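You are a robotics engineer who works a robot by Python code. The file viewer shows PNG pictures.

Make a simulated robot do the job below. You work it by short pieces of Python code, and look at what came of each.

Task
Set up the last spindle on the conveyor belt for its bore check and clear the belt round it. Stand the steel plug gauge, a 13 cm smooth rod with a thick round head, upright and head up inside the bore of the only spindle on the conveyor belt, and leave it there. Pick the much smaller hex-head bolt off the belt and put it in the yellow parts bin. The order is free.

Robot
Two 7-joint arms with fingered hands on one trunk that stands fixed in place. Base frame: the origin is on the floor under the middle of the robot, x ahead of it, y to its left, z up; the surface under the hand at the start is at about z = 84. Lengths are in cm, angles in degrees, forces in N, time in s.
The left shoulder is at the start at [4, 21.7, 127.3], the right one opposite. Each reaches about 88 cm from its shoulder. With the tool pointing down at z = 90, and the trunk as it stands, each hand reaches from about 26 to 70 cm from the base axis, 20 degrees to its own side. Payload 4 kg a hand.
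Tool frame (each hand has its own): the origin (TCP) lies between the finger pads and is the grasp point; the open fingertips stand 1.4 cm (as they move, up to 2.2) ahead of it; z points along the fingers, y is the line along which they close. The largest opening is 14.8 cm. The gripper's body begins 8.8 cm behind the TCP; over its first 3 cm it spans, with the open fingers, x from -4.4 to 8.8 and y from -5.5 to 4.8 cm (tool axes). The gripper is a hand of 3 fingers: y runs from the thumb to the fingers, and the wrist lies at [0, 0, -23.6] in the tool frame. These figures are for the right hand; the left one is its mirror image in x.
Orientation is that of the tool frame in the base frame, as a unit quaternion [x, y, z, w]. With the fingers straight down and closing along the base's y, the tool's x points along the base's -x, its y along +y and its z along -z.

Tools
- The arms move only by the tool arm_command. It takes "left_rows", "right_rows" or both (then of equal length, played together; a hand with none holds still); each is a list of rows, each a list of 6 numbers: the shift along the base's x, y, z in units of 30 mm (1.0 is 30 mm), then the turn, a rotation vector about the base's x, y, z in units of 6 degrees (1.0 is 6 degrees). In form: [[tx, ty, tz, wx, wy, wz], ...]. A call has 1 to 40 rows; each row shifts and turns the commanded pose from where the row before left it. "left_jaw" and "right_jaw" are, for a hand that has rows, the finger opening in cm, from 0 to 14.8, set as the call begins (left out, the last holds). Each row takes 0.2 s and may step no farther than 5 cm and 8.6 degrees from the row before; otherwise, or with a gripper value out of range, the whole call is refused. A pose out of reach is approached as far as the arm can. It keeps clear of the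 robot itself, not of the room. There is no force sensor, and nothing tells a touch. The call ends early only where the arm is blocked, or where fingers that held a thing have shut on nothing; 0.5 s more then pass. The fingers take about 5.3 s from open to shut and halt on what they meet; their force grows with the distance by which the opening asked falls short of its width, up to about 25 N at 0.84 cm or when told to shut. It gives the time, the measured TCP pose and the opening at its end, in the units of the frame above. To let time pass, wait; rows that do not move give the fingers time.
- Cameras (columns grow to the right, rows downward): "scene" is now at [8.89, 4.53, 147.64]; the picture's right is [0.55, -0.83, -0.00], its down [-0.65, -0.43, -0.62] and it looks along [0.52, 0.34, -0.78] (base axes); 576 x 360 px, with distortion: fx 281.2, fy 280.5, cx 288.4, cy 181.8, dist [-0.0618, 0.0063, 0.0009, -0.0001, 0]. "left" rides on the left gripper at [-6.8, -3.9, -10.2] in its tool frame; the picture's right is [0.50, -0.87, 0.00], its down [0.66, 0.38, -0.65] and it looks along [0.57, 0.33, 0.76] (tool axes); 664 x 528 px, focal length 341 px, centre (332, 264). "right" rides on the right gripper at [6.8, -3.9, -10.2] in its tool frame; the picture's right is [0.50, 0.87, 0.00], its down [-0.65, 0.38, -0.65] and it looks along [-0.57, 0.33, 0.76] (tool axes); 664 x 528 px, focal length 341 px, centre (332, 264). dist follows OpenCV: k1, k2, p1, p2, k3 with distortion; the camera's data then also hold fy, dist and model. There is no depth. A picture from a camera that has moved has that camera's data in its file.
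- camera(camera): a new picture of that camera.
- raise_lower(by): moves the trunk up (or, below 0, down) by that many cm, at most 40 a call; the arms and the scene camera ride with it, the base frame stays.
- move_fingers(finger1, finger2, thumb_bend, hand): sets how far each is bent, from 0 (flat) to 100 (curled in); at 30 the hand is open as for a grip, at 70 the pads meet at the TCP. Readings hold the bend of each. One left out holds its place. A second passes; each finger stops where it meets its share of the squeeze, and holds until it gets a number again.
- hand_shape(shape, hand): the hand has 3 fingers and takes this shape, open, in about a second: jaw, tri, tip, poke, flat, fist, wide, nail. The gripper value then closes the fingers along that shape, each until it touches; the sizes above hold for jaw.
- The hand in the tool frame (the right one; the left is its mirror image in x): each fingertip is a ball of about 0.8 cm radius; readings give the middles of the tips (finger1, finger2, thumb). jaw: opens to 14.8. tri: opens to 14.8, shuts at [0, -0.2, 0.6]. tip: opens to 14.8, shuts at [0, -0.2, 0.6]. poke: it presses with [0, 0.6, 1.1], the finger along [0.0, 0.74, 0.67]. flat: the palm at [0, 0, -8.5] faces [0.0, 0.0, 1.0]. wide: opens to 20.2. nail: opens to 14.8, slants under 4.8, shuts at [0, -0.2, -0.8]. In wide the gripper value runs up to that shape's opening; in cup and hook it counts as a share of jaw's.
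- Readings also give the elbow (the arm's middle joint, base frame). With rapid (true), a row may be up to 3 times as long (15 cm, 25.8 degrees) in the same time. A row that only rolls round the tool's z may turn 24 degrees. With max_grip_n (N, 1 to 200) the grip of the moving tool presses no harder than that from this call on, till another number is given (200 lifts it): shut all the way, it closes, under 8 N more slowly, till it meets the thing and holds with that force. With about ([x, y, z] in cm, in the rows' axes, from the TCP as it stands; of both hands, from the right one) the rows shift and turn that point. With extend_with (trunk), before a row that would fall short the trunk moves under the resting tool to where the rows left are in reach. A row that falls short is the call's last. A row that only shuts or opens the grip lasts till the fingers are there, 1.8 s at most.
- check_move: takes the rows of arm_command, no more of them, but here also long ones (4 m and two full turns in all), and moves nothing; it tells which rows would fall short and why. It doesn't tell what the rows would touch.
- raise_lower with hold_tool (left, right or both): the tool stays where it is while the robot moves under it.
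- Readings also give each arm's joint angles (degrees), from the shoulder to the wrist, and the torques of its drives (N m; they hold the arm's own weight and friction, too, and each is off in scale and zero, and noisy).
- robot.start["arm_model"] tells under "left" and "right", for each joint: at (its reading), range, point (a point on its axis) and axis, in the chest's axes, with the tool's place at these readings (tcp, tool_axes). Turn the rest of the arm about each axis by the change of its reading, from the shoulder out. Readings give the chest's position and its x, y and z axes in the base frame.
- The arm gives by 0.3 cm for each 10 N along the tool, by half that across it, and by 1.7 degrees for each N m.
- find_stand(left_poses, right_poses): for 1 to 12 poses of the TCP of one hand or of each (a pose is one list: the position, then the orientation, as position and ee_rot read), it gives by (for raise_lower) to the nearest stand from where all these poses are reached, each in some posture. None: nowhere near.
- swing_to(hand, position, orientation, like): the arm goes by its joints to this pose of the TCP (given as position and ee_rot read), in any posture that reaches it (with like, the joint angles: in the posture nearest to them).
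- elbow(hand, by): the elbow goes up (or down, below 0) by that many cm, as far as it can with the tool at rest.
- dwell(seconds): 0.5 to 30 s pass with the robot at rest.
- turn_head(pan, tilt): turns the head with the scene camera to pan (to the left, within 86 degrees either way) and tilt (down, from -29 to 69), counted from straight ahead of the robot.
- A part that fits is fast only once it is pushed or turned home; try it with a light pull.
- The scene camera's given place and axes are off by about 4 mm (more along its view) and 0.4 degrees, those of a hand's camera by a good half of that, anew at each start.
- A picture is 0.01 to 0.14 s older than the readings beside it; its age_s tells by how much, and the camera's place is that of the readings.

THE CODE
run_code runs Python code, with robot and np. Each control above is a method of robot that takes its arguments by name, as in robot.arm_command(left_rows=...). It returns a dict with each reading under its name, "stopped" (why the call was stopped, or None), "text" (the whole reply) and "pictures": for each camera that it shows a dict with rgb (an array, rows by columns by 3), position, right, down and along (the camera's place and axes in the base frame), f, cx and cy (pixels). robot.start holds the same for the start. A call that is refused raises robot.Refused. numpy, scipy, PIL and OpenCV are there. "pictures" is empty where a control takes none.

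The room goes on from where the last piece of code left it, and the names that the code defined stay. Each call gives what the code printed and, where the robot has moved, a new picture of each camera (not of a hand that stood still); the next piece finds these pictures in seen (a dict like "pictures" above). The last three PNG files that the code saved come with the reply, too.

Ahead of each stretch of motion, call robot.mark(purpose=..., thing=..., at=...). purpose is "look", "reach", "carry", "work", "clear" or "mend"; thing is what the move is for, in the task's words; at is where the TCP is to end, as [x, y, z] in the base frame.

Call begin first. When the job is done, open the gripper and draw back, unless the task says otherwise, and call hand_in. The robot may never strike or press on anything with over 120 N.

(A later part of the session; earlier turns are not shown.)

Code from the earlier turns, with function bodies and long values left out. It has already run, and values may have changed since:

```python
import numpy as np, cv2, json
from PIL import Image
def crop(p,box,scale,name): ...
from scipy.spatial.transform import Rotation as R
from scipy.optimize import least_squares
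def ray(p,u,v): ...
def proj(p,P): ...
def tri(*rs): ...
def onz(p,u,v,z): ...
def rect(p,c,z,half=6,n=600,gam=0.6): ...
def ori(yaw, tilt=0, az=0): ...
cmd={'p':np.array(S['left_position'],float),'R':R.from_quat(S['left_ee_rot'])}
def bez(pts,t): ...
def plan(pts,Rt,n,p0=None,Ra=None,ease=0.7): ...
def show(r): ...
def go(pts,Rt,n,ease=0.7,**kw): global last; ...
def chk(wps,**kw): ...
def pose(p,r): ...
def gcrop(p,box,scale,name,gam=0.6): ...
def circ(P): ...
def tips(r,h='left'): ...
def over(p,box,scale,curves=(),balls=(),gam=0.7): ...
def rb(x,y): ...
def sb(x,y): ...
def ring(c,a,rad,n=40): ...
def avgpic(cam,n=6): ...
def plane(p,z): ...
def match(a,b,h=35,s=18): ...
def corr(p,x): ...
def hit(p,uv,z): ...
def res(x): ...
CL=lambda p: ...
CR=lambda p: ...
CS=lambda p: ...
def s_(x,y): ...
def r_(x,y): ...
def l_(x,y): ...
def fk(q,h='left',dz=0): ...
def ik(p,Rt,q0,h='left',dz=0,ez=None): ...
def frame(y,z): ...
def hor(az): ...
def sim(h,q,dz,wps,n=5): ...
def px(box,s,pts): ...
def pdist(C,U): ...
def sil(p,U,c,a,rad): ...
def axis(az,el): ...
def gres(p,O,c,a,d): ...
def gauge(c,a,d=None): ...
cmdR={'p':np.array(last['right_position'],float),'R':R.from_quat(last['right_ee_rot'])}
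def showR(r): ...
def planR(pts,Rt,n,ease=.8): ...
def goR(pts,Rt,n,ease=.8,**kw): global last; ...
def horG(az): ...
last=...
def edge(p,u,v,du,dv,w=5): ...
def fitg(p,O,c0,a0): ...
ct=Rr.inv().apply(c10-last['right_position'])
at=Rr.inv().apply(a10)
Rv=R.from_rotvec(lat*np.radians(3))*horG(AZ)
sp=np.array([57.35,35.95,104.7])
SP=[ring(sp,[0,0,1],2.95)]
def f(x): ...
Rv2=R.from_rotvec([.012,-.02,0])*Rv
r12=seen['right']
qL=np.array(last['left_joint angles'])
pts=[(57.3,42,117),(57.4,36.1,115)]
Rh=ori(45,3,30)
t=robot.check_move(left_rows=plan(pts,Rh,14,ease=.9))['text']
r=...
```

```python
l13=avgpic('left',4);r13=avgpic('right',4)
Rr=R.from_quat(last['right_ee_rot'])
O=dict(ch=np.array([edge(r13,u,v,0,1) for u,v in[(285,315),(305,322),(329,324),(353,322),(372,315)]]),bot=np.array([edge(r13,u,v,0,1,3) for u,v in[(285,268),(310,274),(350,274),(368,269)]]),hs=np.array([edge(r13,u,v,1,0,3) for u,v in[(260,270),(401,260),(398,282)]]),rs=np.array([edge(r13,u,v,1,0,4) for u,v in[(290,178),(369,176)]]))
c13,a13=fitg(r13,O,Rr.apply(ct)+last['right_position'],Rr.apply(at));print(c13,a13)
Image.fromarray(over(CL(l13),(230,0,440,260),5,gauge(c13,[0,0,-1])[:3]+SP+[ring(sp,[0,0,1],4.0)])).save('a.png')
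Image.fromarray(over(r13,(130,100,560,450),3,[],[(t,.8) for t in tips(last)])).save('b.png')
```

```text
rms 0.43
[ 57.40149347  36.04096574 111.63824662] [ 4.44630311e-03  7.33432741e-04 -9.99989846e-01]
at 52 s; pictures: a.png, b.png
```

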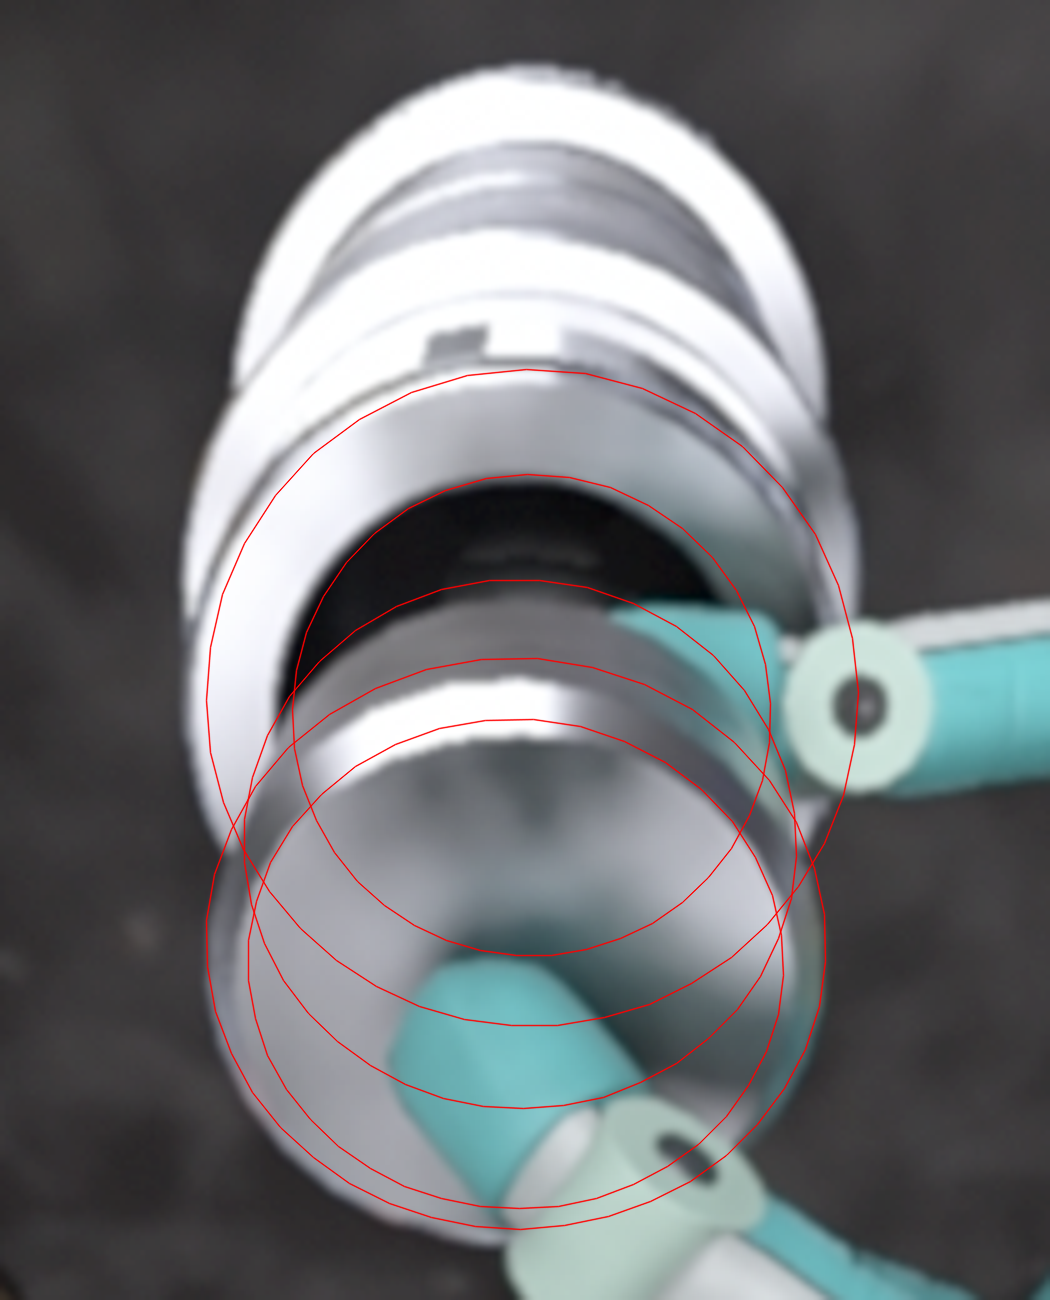

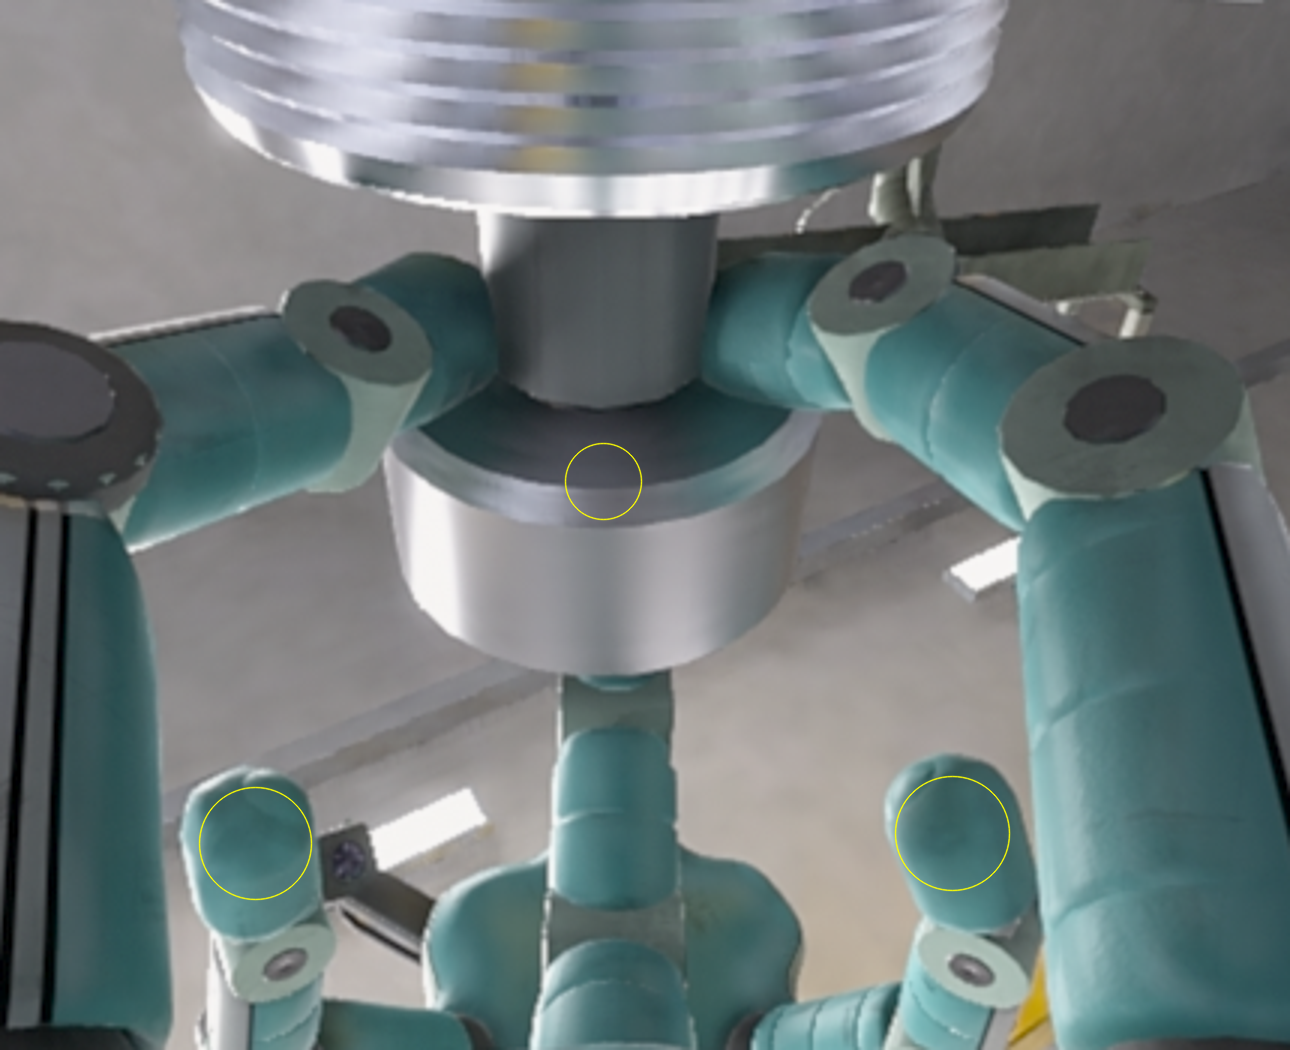

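```python
want=np.array([57.37,35.95,111.25])
r=go([(57.6,36.2,111.08)],ori(45),8,.8)
l14=robot.camera(camera='left')['pictures']['left'];Image.fromarray(l14['rgb']).save('a.png')
if r['stopped'] is None and np.linalg.norm(np.array(r['left_position'])-want)<0.3:
    last=robot.arm_command(left_rows=[[0]*6],left_jaw=0);show(last);showR(last)
    r14=avgpic('right',2);Image.fromarray(over(r14,(130,100,560,450),3,[],[(t,.8) for t in tips(last)])).save('b.png')
```

```text
stopped None
t 53.8
left_position [57.46, 35.74, 111.25]
left_ee_rot [-0.381, 0.924, -0.001, 0.003]
left_width 9.65
left_bend [44.0, 44.0, 45.0]
left_fingertips [[-4.96, 2.76, 0.62], [4.9, 2.75, 0.59], [0.0, -5.73, 0.61]]
left_joint angles [-53.3, 144.1, 61.3, 57.9, -106.9, 125.1, -71.8]
left_joint torques [17.76, 3.86, 4.53, -2.25, 0.02, -0.04, 0.02]
left_elbow [29.76, 40.98, 128.73]
chest position [0.58, 0.25, 111.22]
stopped None
t 56.5
left_position [57.46, 35.74, 111.22]
left_ee_rot [-0.381, 0.924, -0.001, 0.003]
left_width 5.17
left_bend [56.0, 56.0, 56.0]
left_fingertips [[-2.82, 1.63, 0.61], [2.98, 1.61, 0.56], [-0.05, -3.15, 0.41]]
left_joint angles [-53.4, 144.1, 61.3, 58.0, -106.9, 125.0, -71.8]
left_joint torques [17.89, 4.44, 4.14, -2.46, -0.09, -0.06, 0.0]
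left_elbow [29.63, 40.57, 129.08]
chest position [0.58, 0.25, 111.22]
stopped None
t 56.5
right_position [56.88, 35.24, 109.22]
right_ee_rot [-0.278, 0.664, 0.548, 0.426]
right_width 3.58
right_bend [63.0, 59.0, 60.0]
right_fingertips [[1.76, 0.99, 0.6], [-2.43, 1.57, 0.48], [0.09, -2.32, 0.47]]
right_joint angles [67.4, -15.4, -51.4, 66.4, -118.4, 35.7, 89.3]
right_joint torques [20.43, -6.32, 7.15, 5.56, 0.48, -2.17, -0.03]
right_elbow [36.62, -9.53, 99.5]
chest position [0.58, 0.25, 111.22]
at 57 s; pictures: scene, left, a.png, b.png
```

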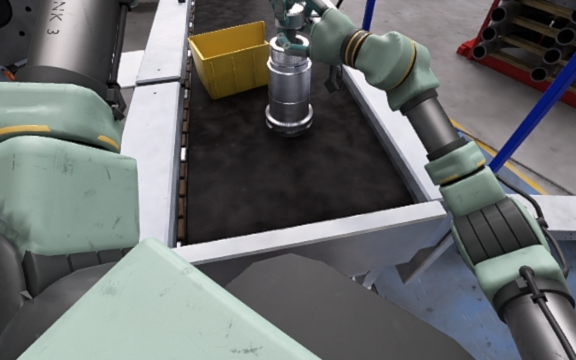

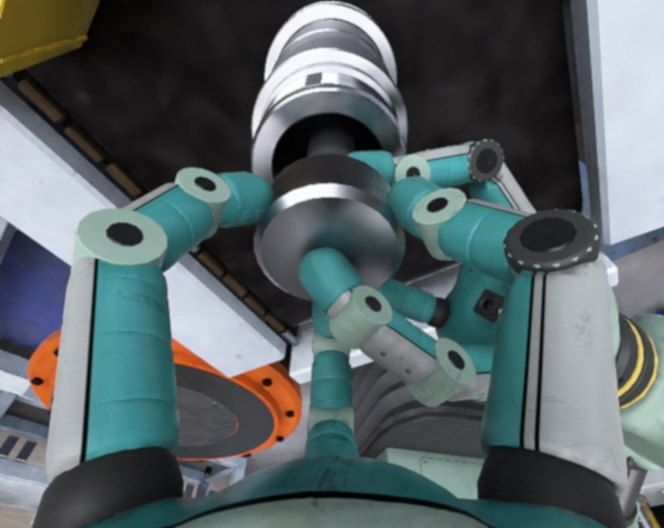

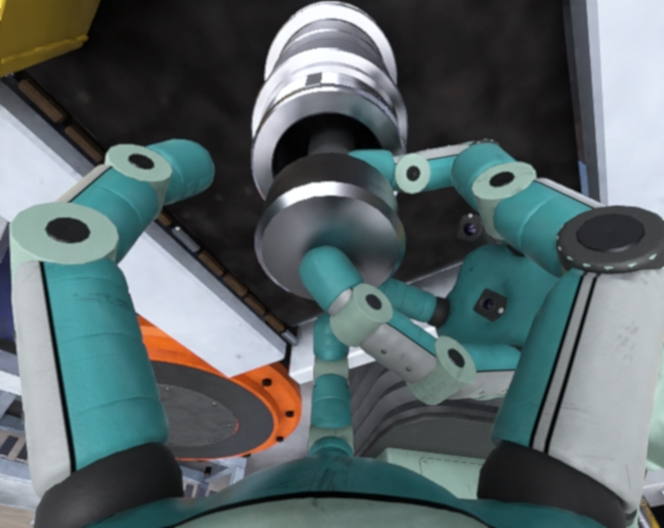

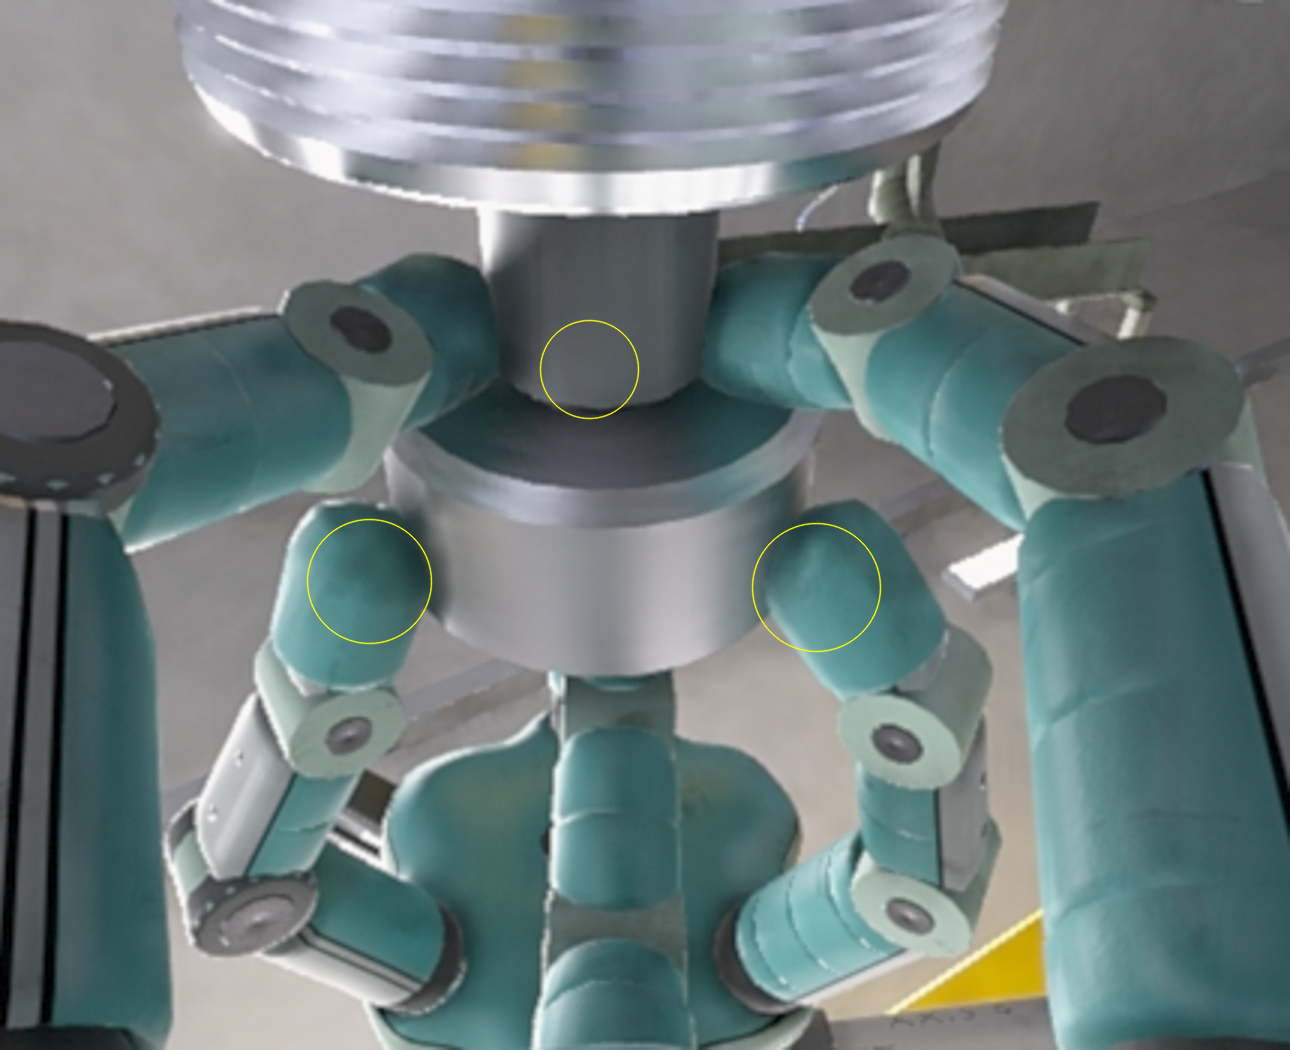

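```python
pr=tuple(cmdR['p']-14*axis(75,0))
t=robot.check_move(right_rows=planR([pr],None,10,.9))['text'];print(t)
robot.mark(purpose="clear",thing="steel plug gauge",at=[float(v) for v in pr])
last=robot.arm_command(right_rows=[[0]*6],right_jaw=5.8);showR(last)
print(last['left_width'])
if 'every row' in t and last['stopped'] is None and last['right_width']>5:
    r=goR([pr],None,10,.9);show(r)
l15=avgpic('left',4);r15=avgpic('right',4)
Image.fromarray(over(CL(l15),(200,0,470,330),4,SP+[ring(sp,[0,0,1],4.0)])).save('a.png')
```

```text
every row is in reach
right fingertips at the last pose, as now bent (base frame): [[51.8, 22.7, 108.2], [53.3, 22.4, 112.1], [55.4, 21.7, 108.1]]
stopped None
t 58.1
right_position [56.88, 35.25, 109.22]
right_ee_rot [-0.279, 0.662, 0.549, 0.427]
right_width 5.97
right_bend [54.0, 54.0, 54.0]
right_fingertips [[3.22, 1.9, 0.47], [-3.21, 1.87, 0.63], [0.04, -3.65, 0.62]]
right_joint angles [67.4, -15.4, -51.4, 66.4, -118.4, 35.6, 89.3]
right_joint torques [16.46, -4.34, 4.72, 4.12, 0.18, -0.76, 0.0]
right_elbow [36.82, -9.6, 99.85]
chest position [0.58, 0.25, 111.22]
5.17
stopped None
t 61.2
right_position [53.39, 21.75, 109.23]
right_ee_rot [-0.278, 0.663, 0.549, 0.427]
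right_width 5.94
right_bend [54.0, 54.0, 54.0]
right_fingertips [[3.24, 1.95, 0.64], [-3.21, 1.87, 0.63], [0.04, -3.65, 0.62]]
right_joint angles [60.0, 4.2, -48.3, 97.7, -127.7, 46.0, 101.9]
right_joint torques [16.07, -3.64, 5.26, 2.84, 0.15, -0.95, -0.09]
right_elbow [36.71, -22.06, 94.47]
chest position [0.57, 0.11, 111.18]
stopped None
t 61.2
left_position [57.35, 36.0, 111.04]
left_ee_rot [-0.381, 0.924, -0.001, 0.001]
left_width 5.17
left_bend [56.0, 56.0, 56.0]
left_fingertips [[-2.82, 1.63, 0.61], [2.98, 1.61, 0.56], [-0.05, -3.15, 0.41]]
left_joint angles [-53.6, 144.0, 61.3, 57.9, -106.8, 124.9, -71.8]
left_joint torques [22.44, 5.1, 6.14, -3.59, 0.01, 0.02, -0.01]
left_elbow [29.58, 40.67, 128.72]
chest position [0.57, 0.11, 111.18]
at 61 s; pictures: scene, right, a.png
```

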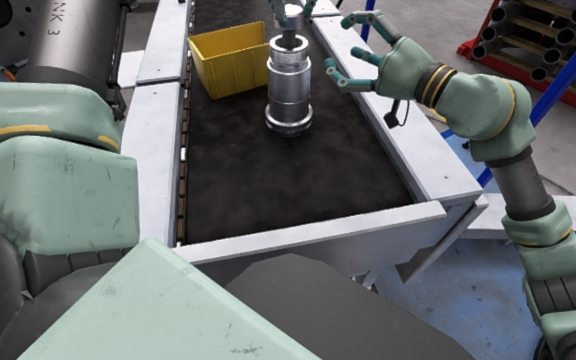

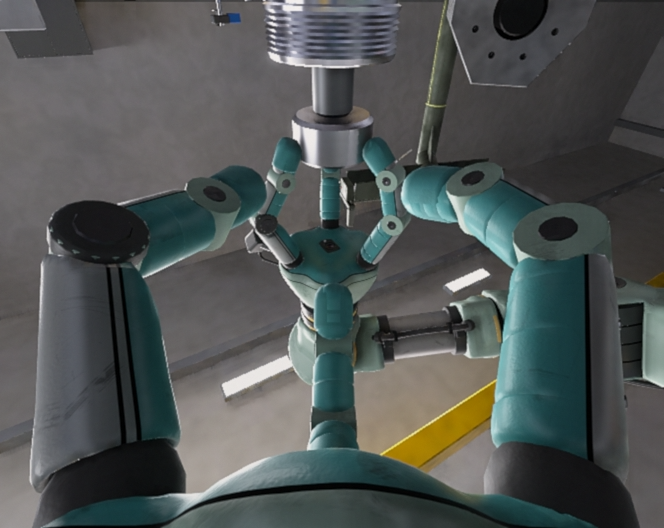

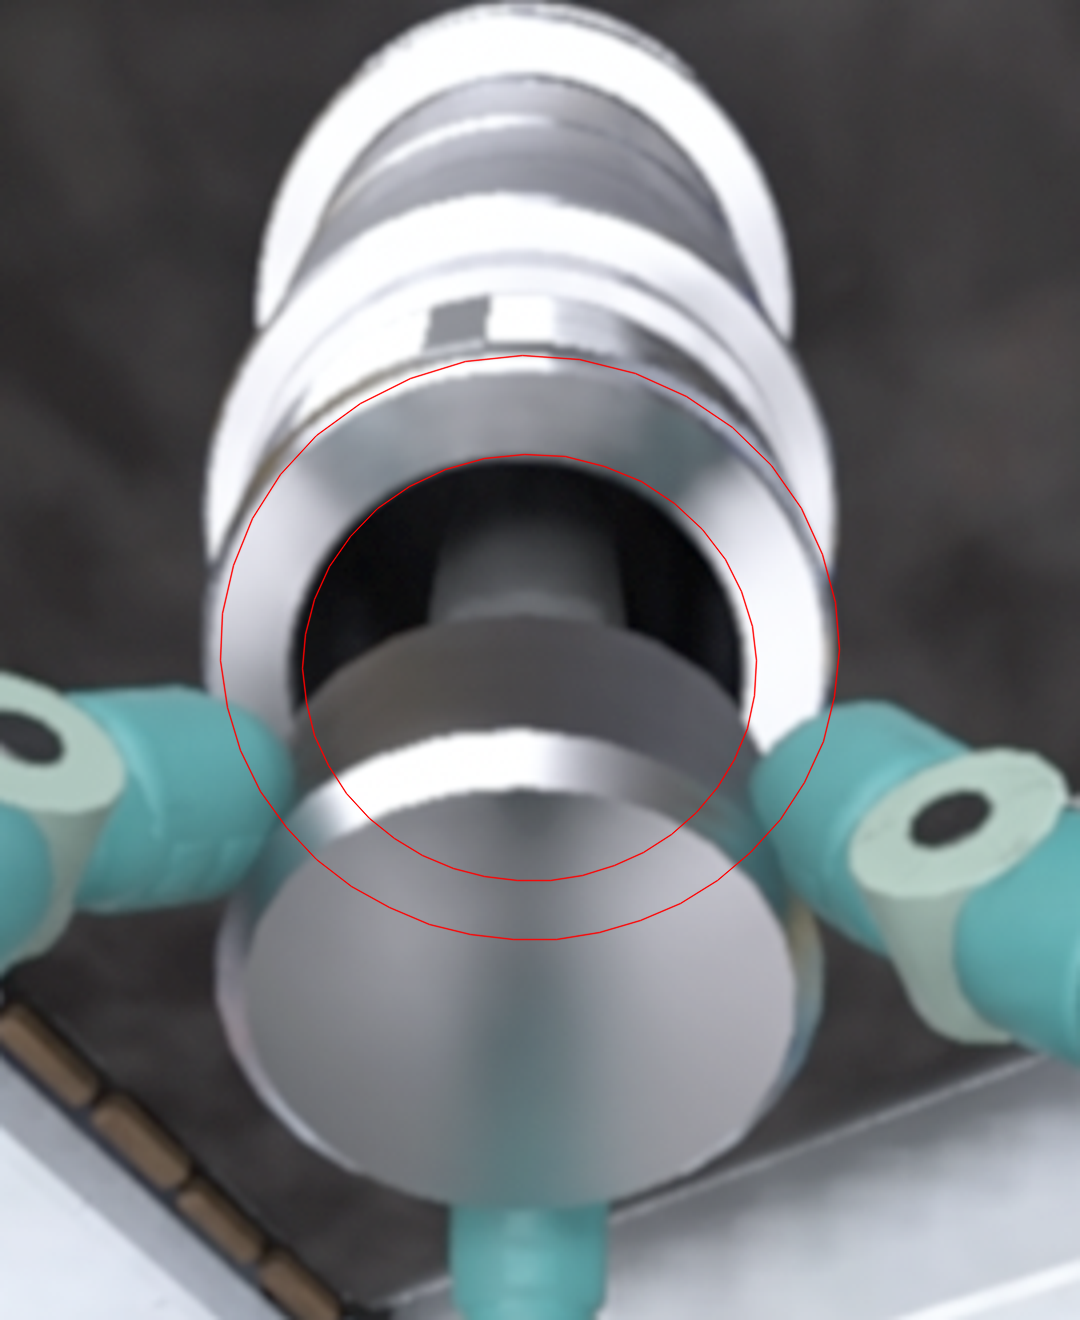

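```python
def ringedges(p,c,rad,angs,w=5):
    U=[]
    for a in angs:
        d=axis(a,0);u=proj(p,c+rad*d)[0];n=proj(p,c+(rad+.1)*d)[0]-u;n/=np.linalg.norm(n);U.append(edge(p,*u,*n,w))
    return np.array(U)
p=CL(l15)
Ub=ringedges(p,np.array([57.25,36.07,104.7]),2.93,np.arange(-75,106,15))
Ut=px((200,0),4,[(520,788),(400,805),(310,862),(248,980),(275,1090),(360,1168),(520,1206),(680,1170),(765,1095),(795,990),(740,870),(640,808)])
for z in (104.6,104.7,104.8,104.9):print('bore',z,circ([hit(p,u,z) for u in Ub]))
for z in (111.3,111.45,111.6):print('top',z,circ([hit(p,u,z) for u in Ut]),circ([hit(p,u,z-.3) for u in px((200,0),4,[(520,729),(400,745),(300,805),(216,960),(824,960),(740,810),(640,748)])]))
def midline(p,pairs,w=4):
    o=[]
    for v,u1,u2 in pairs:
        e1=edge(p,u1,v,1,0,w);e2=edge(p,u2,v,1,0,w);a=[np.arctan2(*ray(p,*e)[1][1::-1]) for e in(e1,e2)]
        D=np.linalg.norm(sp[:2]-p['position'][:2]);o.append((v,round(e1[0],1),round(e2[0],1),round(float((np.mean(a)-np.radians(75))*D),3),round(float(2*D*np.sin(abs(a[0]-a[1])/2)),2)))
    return o
for x in midline(r15,[(8,264,397),(40,268,394),(52,270,393),(72,311,354),(100,313,353),(124,291,374),(132,292,373)]):print(x)
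gcrop(r15,(240,0,430,200),6,'a.png',.7)
```

```text
bore 104.6 (array([57.19, 36.07]), np.float64(6.02), np.float64(0.006))
bore 104.7 (array([57.23, 36.08]), np.float64(5.98), np.float64(0.006))
bore 104.8 (array([57.28, 36.09]), np.float64(5.95), np.float64(0.006))
bore 104.9 (array([57.33, 36.1 ]), np.float64(5.91), np.float64(0.006))
top 111.3 (array([57.09, 35.94]), np.float64(5.13), np.float64(0.023)) (array([57.09, 35.95]), np.float64(5.82), np.float64(0.017))
top 111.45 (array([57.21, 35.97]), np.float64(5.06), np.float64(0.022)) (array([57.2 , 35.98]), np.float64(5.74), np.float64(0.017))
top 111.6 (array([57.33, 36.  ]), np.float64(4.98), np.float64(0.022)) (array([57.32, 36.01]), np.float64(5.65), np.float64(0.017))
(8, np.float64(265.2), np.float64(396.9), -0.111, 7.68)
(40, np.float64(272.0), np.float64(396.1), 0.085, 7.59)
(52, np.float64(267.6), np.float64(392.9), -0.14, 7.81)
(72, np.float64(311.3), np.float64(353.5), 0.007, 2.74)
(100, np.float64(312.2), np.float64(352.3), 0.018, 2.73)
(124, np.float64(291.5), np.float64(370.2), -0.063, 5.56)
(132, np.float64(292.4), np.float64(372.0), 0.038, 5.71)
at 61 s; pictures: a.png
```

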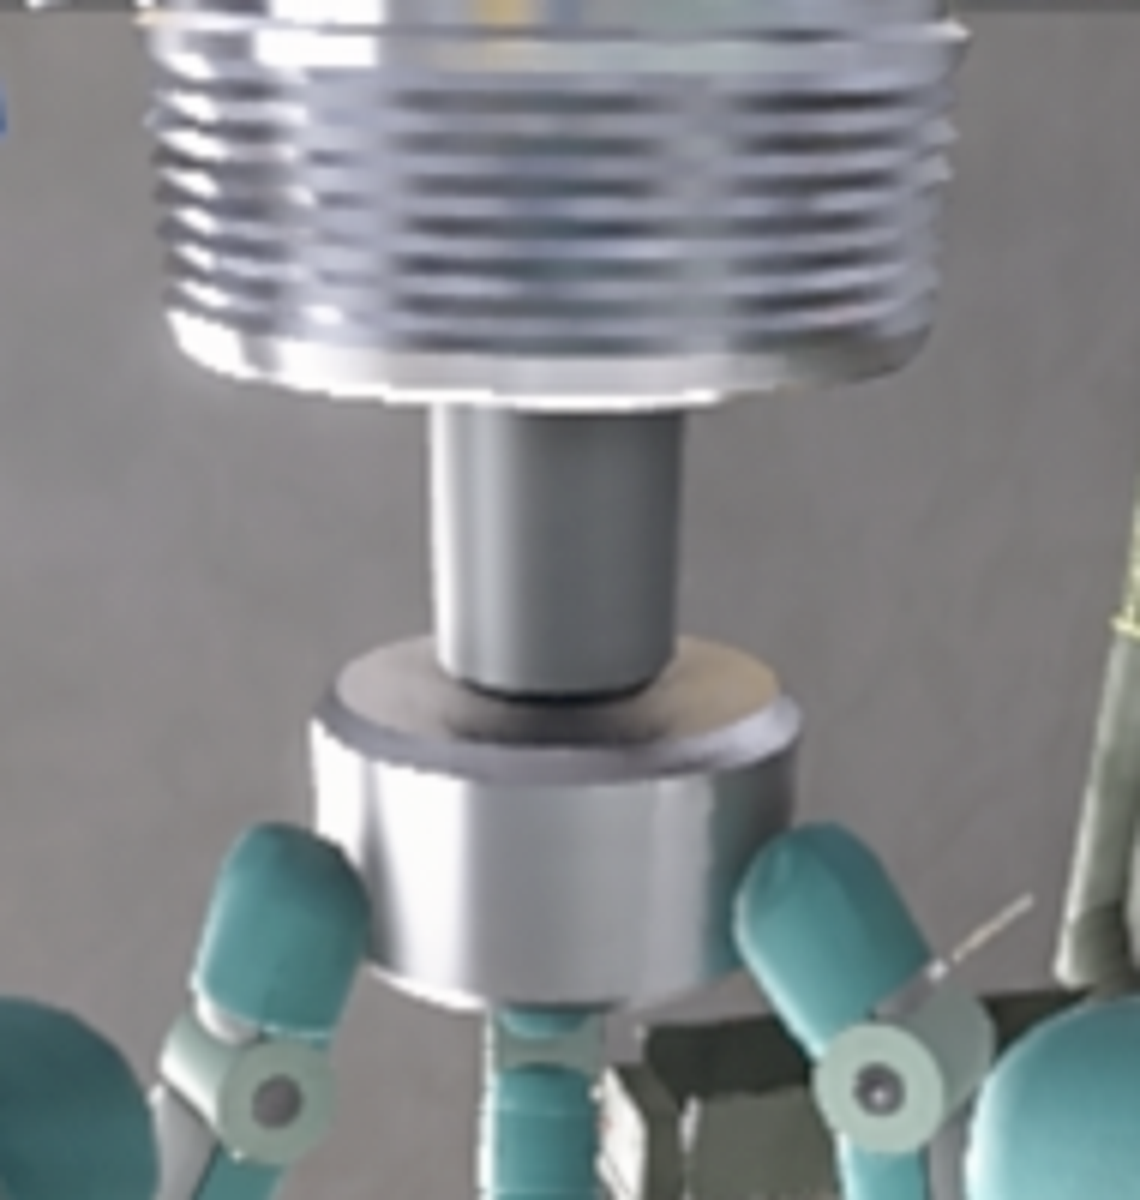

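```python
robot.mark(purpose="carry",thing="steel plug gauge",at=[57.45,36.1,106.3])
r=go([tuple(cmd['p']+[.1,.11,-3.3])],None,7,.8)
l16=avgpic('left',3);r16=avgpic('right',3)
gcrop(r16,(240,0,430,160),6,'a.png',.7);gcrop(l16,(200,70,470,330),4,'b.png',.6)
```

```text
stopped None
t 63.0
left_position [57.38, 36.06, 107.77]
left_ee_rot [-0.382, 0.924, -0.001, 0.002]
left_width 5.17
left_bend [56.0, 56.0, 56.0]
left_fingertips [[-2.82, 1.63, 0.61], [2.98, 1.61, 0.56], [-0.05, -3.15, 0.41]]
left_joint angles [-56.3, 141.5, 62.5, 62.7, -105.9, 119.8, -66.4]
left_joint torques [22.1, 4.59, 6.75, -2.72, 0.09, -0.07, -0.01]
left_elbow [29.82, 42.46, 126.78]
chest position [0.58, 0.12, 111.18]
at 63 s; pictures: scene, left, a.png, b.png
```

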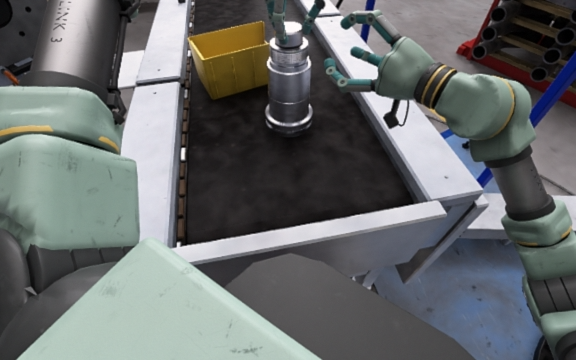

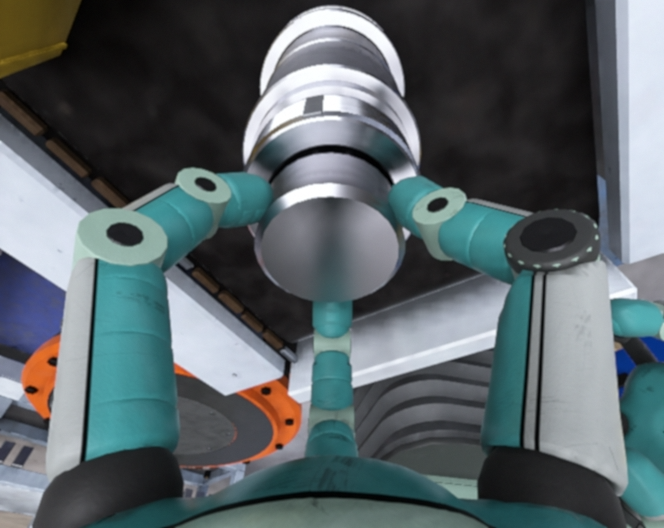

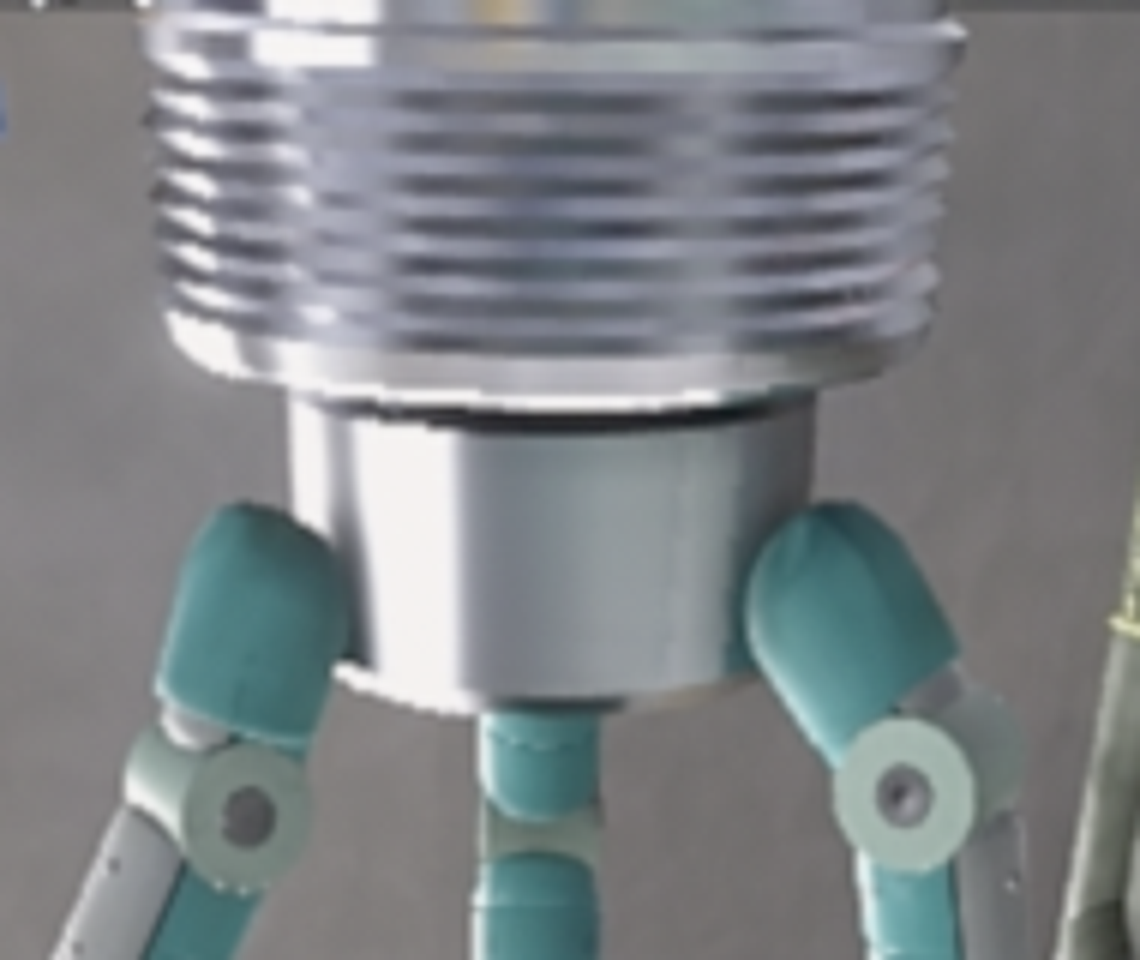

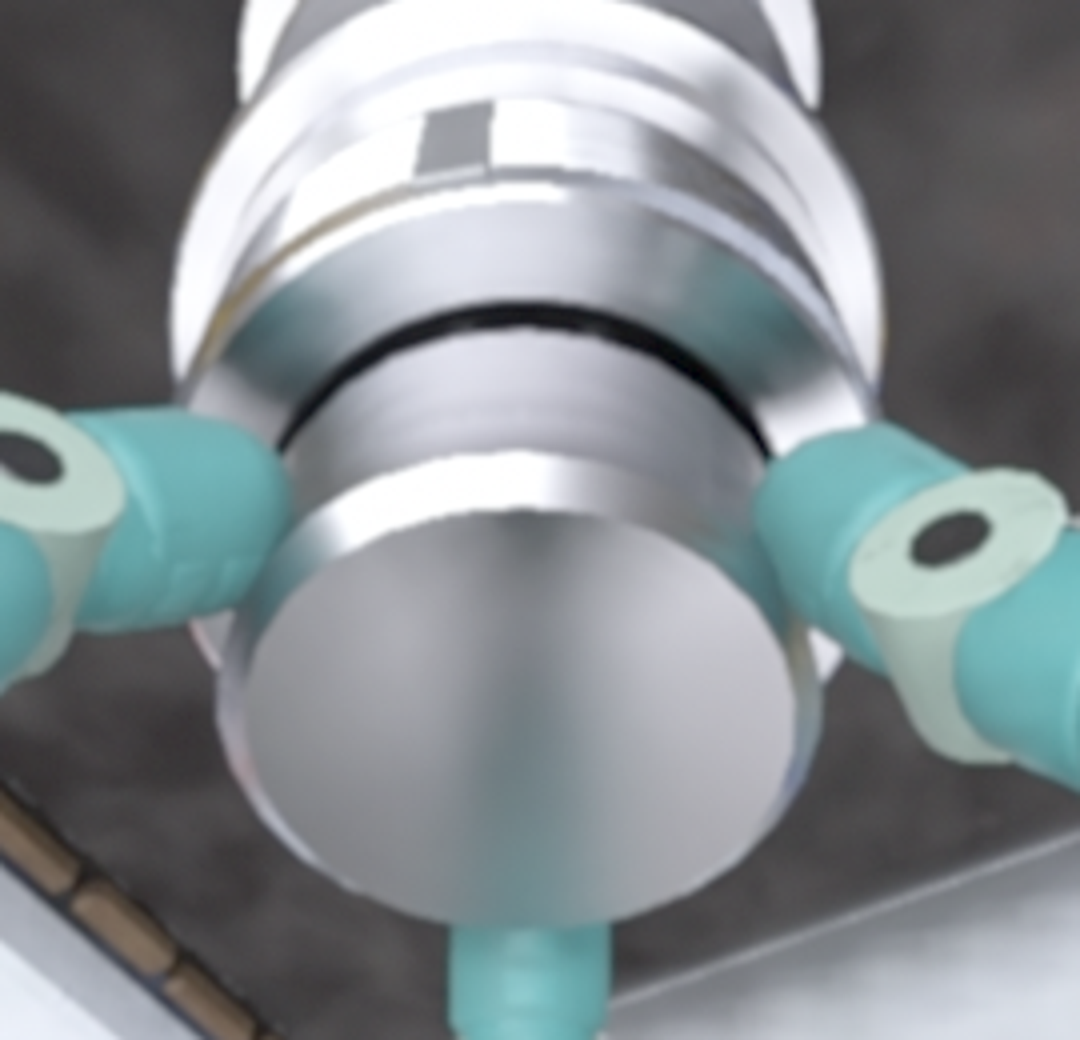

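```python
r=go([tuple(cmd['p']+[0,0,-1.35])],None,4,.6)
l17=avgpic('left',3);r17=avgpic('right',3)
gcrop(r17,(240,0,430,160),6,'a.png',.7);gcrop(l17,(200,70,470,330),4,'b.png',.6)
```

```text
stopped None
t 64.2
left_position [57.4, 36.02, 107.36]
left_ee_rot [-0.382, 0.924, -0.002, 0.005]
left_width 5.22
left_bend [56.0, 56.0, 56.0]
left_fingertips [[-3.02, 1.73, 0.59], [3.01, 1.66, 0.51], [-0.05, -3.15, 0.41]]
left_joint angles [-57.5, 140.9, 64.5, 63.1, -107.6, 120.1, -66.0]
left_joint torques [10.83, 5.0, 2.64, -0.4, 0.58, 0.48, -0.09]
left_elbow [29.95, 42.32, 126.28]
chest position [0.43, 0.11, 111.22]
at 64 s; pictures: scene, left, a.png, b.png
```

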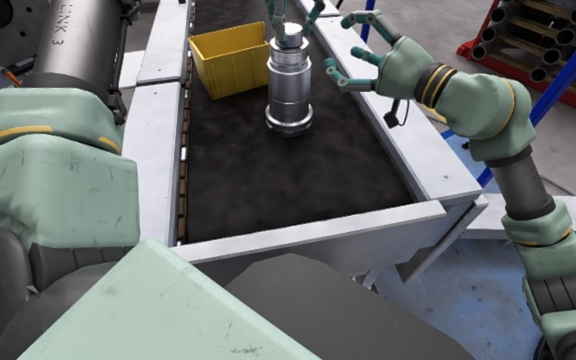

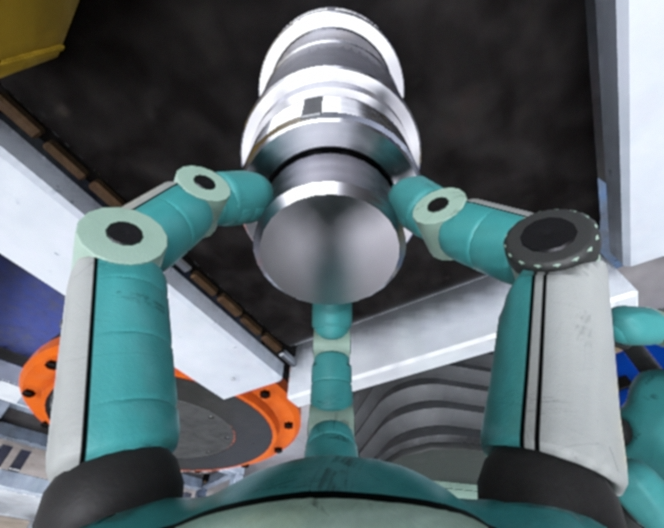

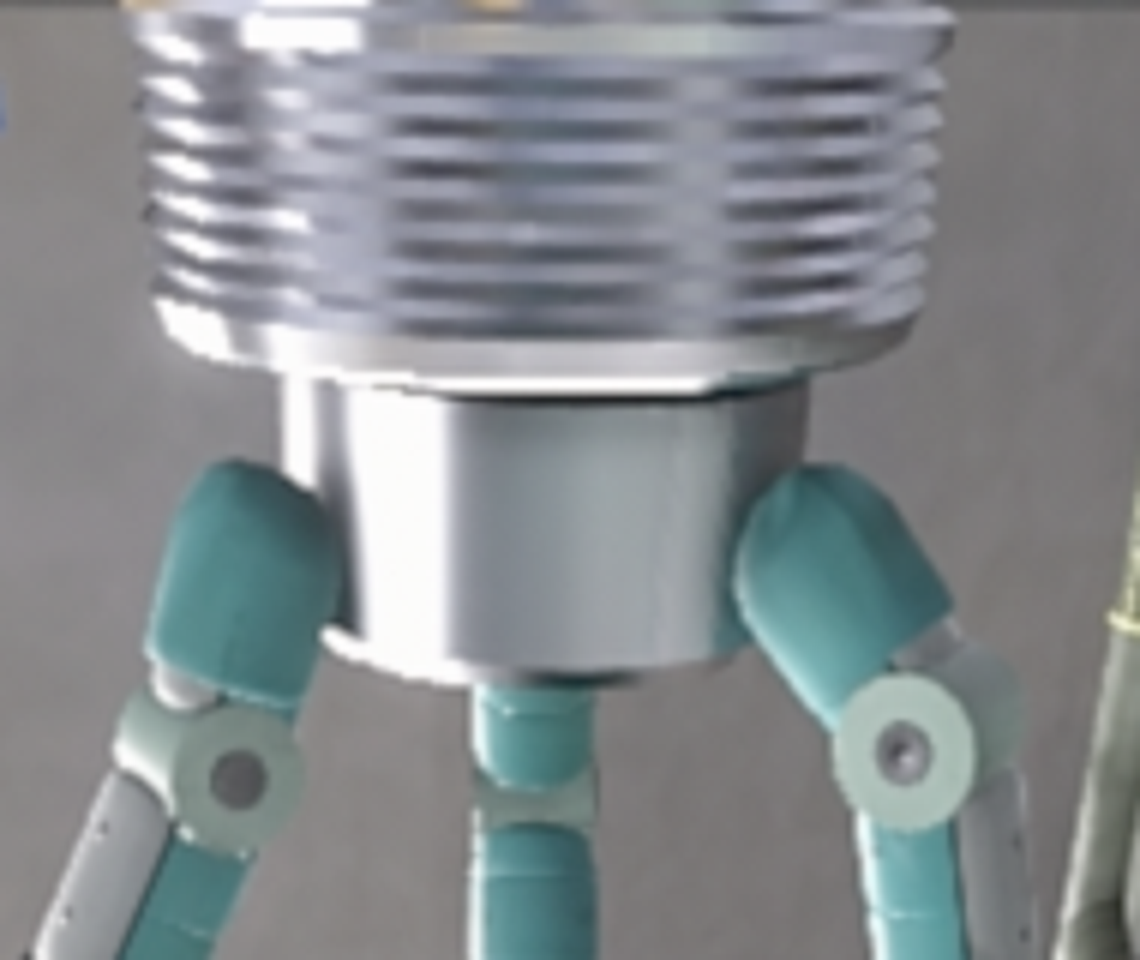

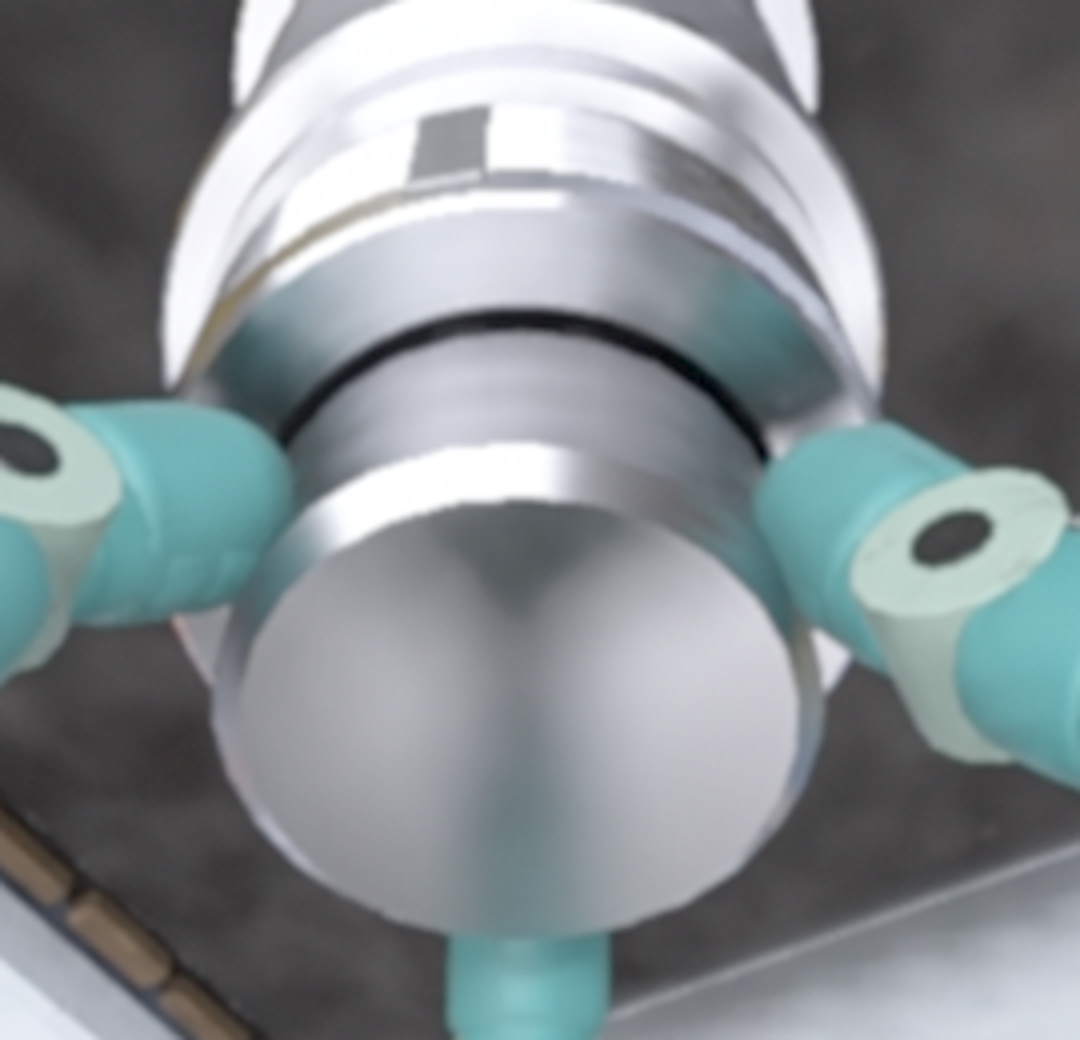

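```python
last17=last
l17=avgpic('left',8);r17=avgpic('right',8)
def redges(p,c,a,rad,angs,w=3):
    U=[]
    for t in angs:
        d=axis(t,0);d-=a*(a@d);d/=np.linalg.norm(d)
        u=proj(p,c+rad*d)[0];n=proj(p,c+(rad+.1)*d)[0]-u;n/=np.linalg.norm(n);U.append(edge(p,*u,*n,w))
    return np.array(U)
def fitL(l,top,ch,bot):
    p=CL(l);O=dict(top=px((200,70),4,top),ch=px((200,70),4,ch),bot=px((200,70),4,bot))
    d=[2.53,2.87,.3,2.7,1.4,13]
    A=lambda x:np.array([x[3],x[4],-1])/np.linalg.norm([x[3],x[4],-1])
    s=least_squares(lambda x:gres(p,O,x[:3],A(x),d),[57.3,36,108.2,0,0],loss='soft_l1')
    for it in range(2):
        c,a=s.x[:3],A(s.x)
        O=dict(top=redges(p,c,a,2.53,np.r_[np.arange(-10,60,10),np.arange(85,125,10),np.arange(160,235,10),np.arange(270,310,10)],2),ch=redges(p,c+.3*a,a,2.87,np.r_[np.arange(15,60,10),np.arange(105,135,10),np.arange(255,285,10)],2),bot=redges(p,c+2.7*a,a,2.87,np.arange(-25,56,10),2))
        s=least_squares(lambda x:gres(p,O,x[:3],A(x),d),s.x,loss='soft_l1',f_scale=.4)
    c,a=s.x[:3],A(s.x);print('top',c.round(2),'tilt',np.degrees(a[:2]).round(1),'under',(c+3*a).round(2),'rms',np.std(s.fun).round(2))
    Ub=redges(p,np.array([57.28,36.08,104.7]),np.array([0,0,1.]),3.05,np.arange(-35,66,10),2.5)
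    for z in(104.6,104.8,105.0):print(' bore',z,circ([hit(p,u,z) for u in Ub]))
    return c,a,over(p,(200,70,470,330),4,gauge(c,a,d)[:3]+[[hit(p,u,104.7) for u in Ub]])
c16,a16,im=fitL(l16,[(520,508),(400,526),(248,700),(360,890),(520,927),(680,890),(795,712),(640,528)],[(520,451),(400,467),(216,685),(823,685),(640,468)],[(520,327),(400,350),(640,350),(320,402),(730,405)])
c17,a17,im2=fitL(l17,[(520,499),(400,518),(241,705),(360,898),(520,937),(680,898),(798,715),(640,520)],[(520,444),(400,460),(212,700),(823,700),(640,463)],[(520,329),(400,353),(640,353),(320,410),(730,418)])
Image.fromarray(im2).save('a.png')
gcrop(r17,(255,40,410,125),8,'b.png',.8)
```

```text
top [ 57.22  36.2  108.17] tilt [0.4 0.1] under [ 57.24  36.2  105.17] rms 0.18
 bore 104.6 (array([57.02, 35.89]), np.float64(6.47), np.float64(0.022))
 bore 104.8 (array([57.14, 35.92]), np.float64(6.37), np.float64(0.022))
 bore 105.0 (array([57.26, 35.95]), np.float64(6.27), np.float64(0.022))
top [ 57.39  36.13 108.1 ] tilt [-1.5 -0. ] under [ 57.31  36.13 105.11] rms 0.34
 bore 104.6 (array([57.18, 36.07]), np.float64(6.03), np.float64(0.005))
 bore 104.8 (array([57.3, 36.1]), np.float64(5.94), np.float64(0.005))
 bore 105.0 (array([57.41, 36.13]), np.float64(5.85), np.float64(0.005))
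at 64 s; pictures: a.png, b.png
```

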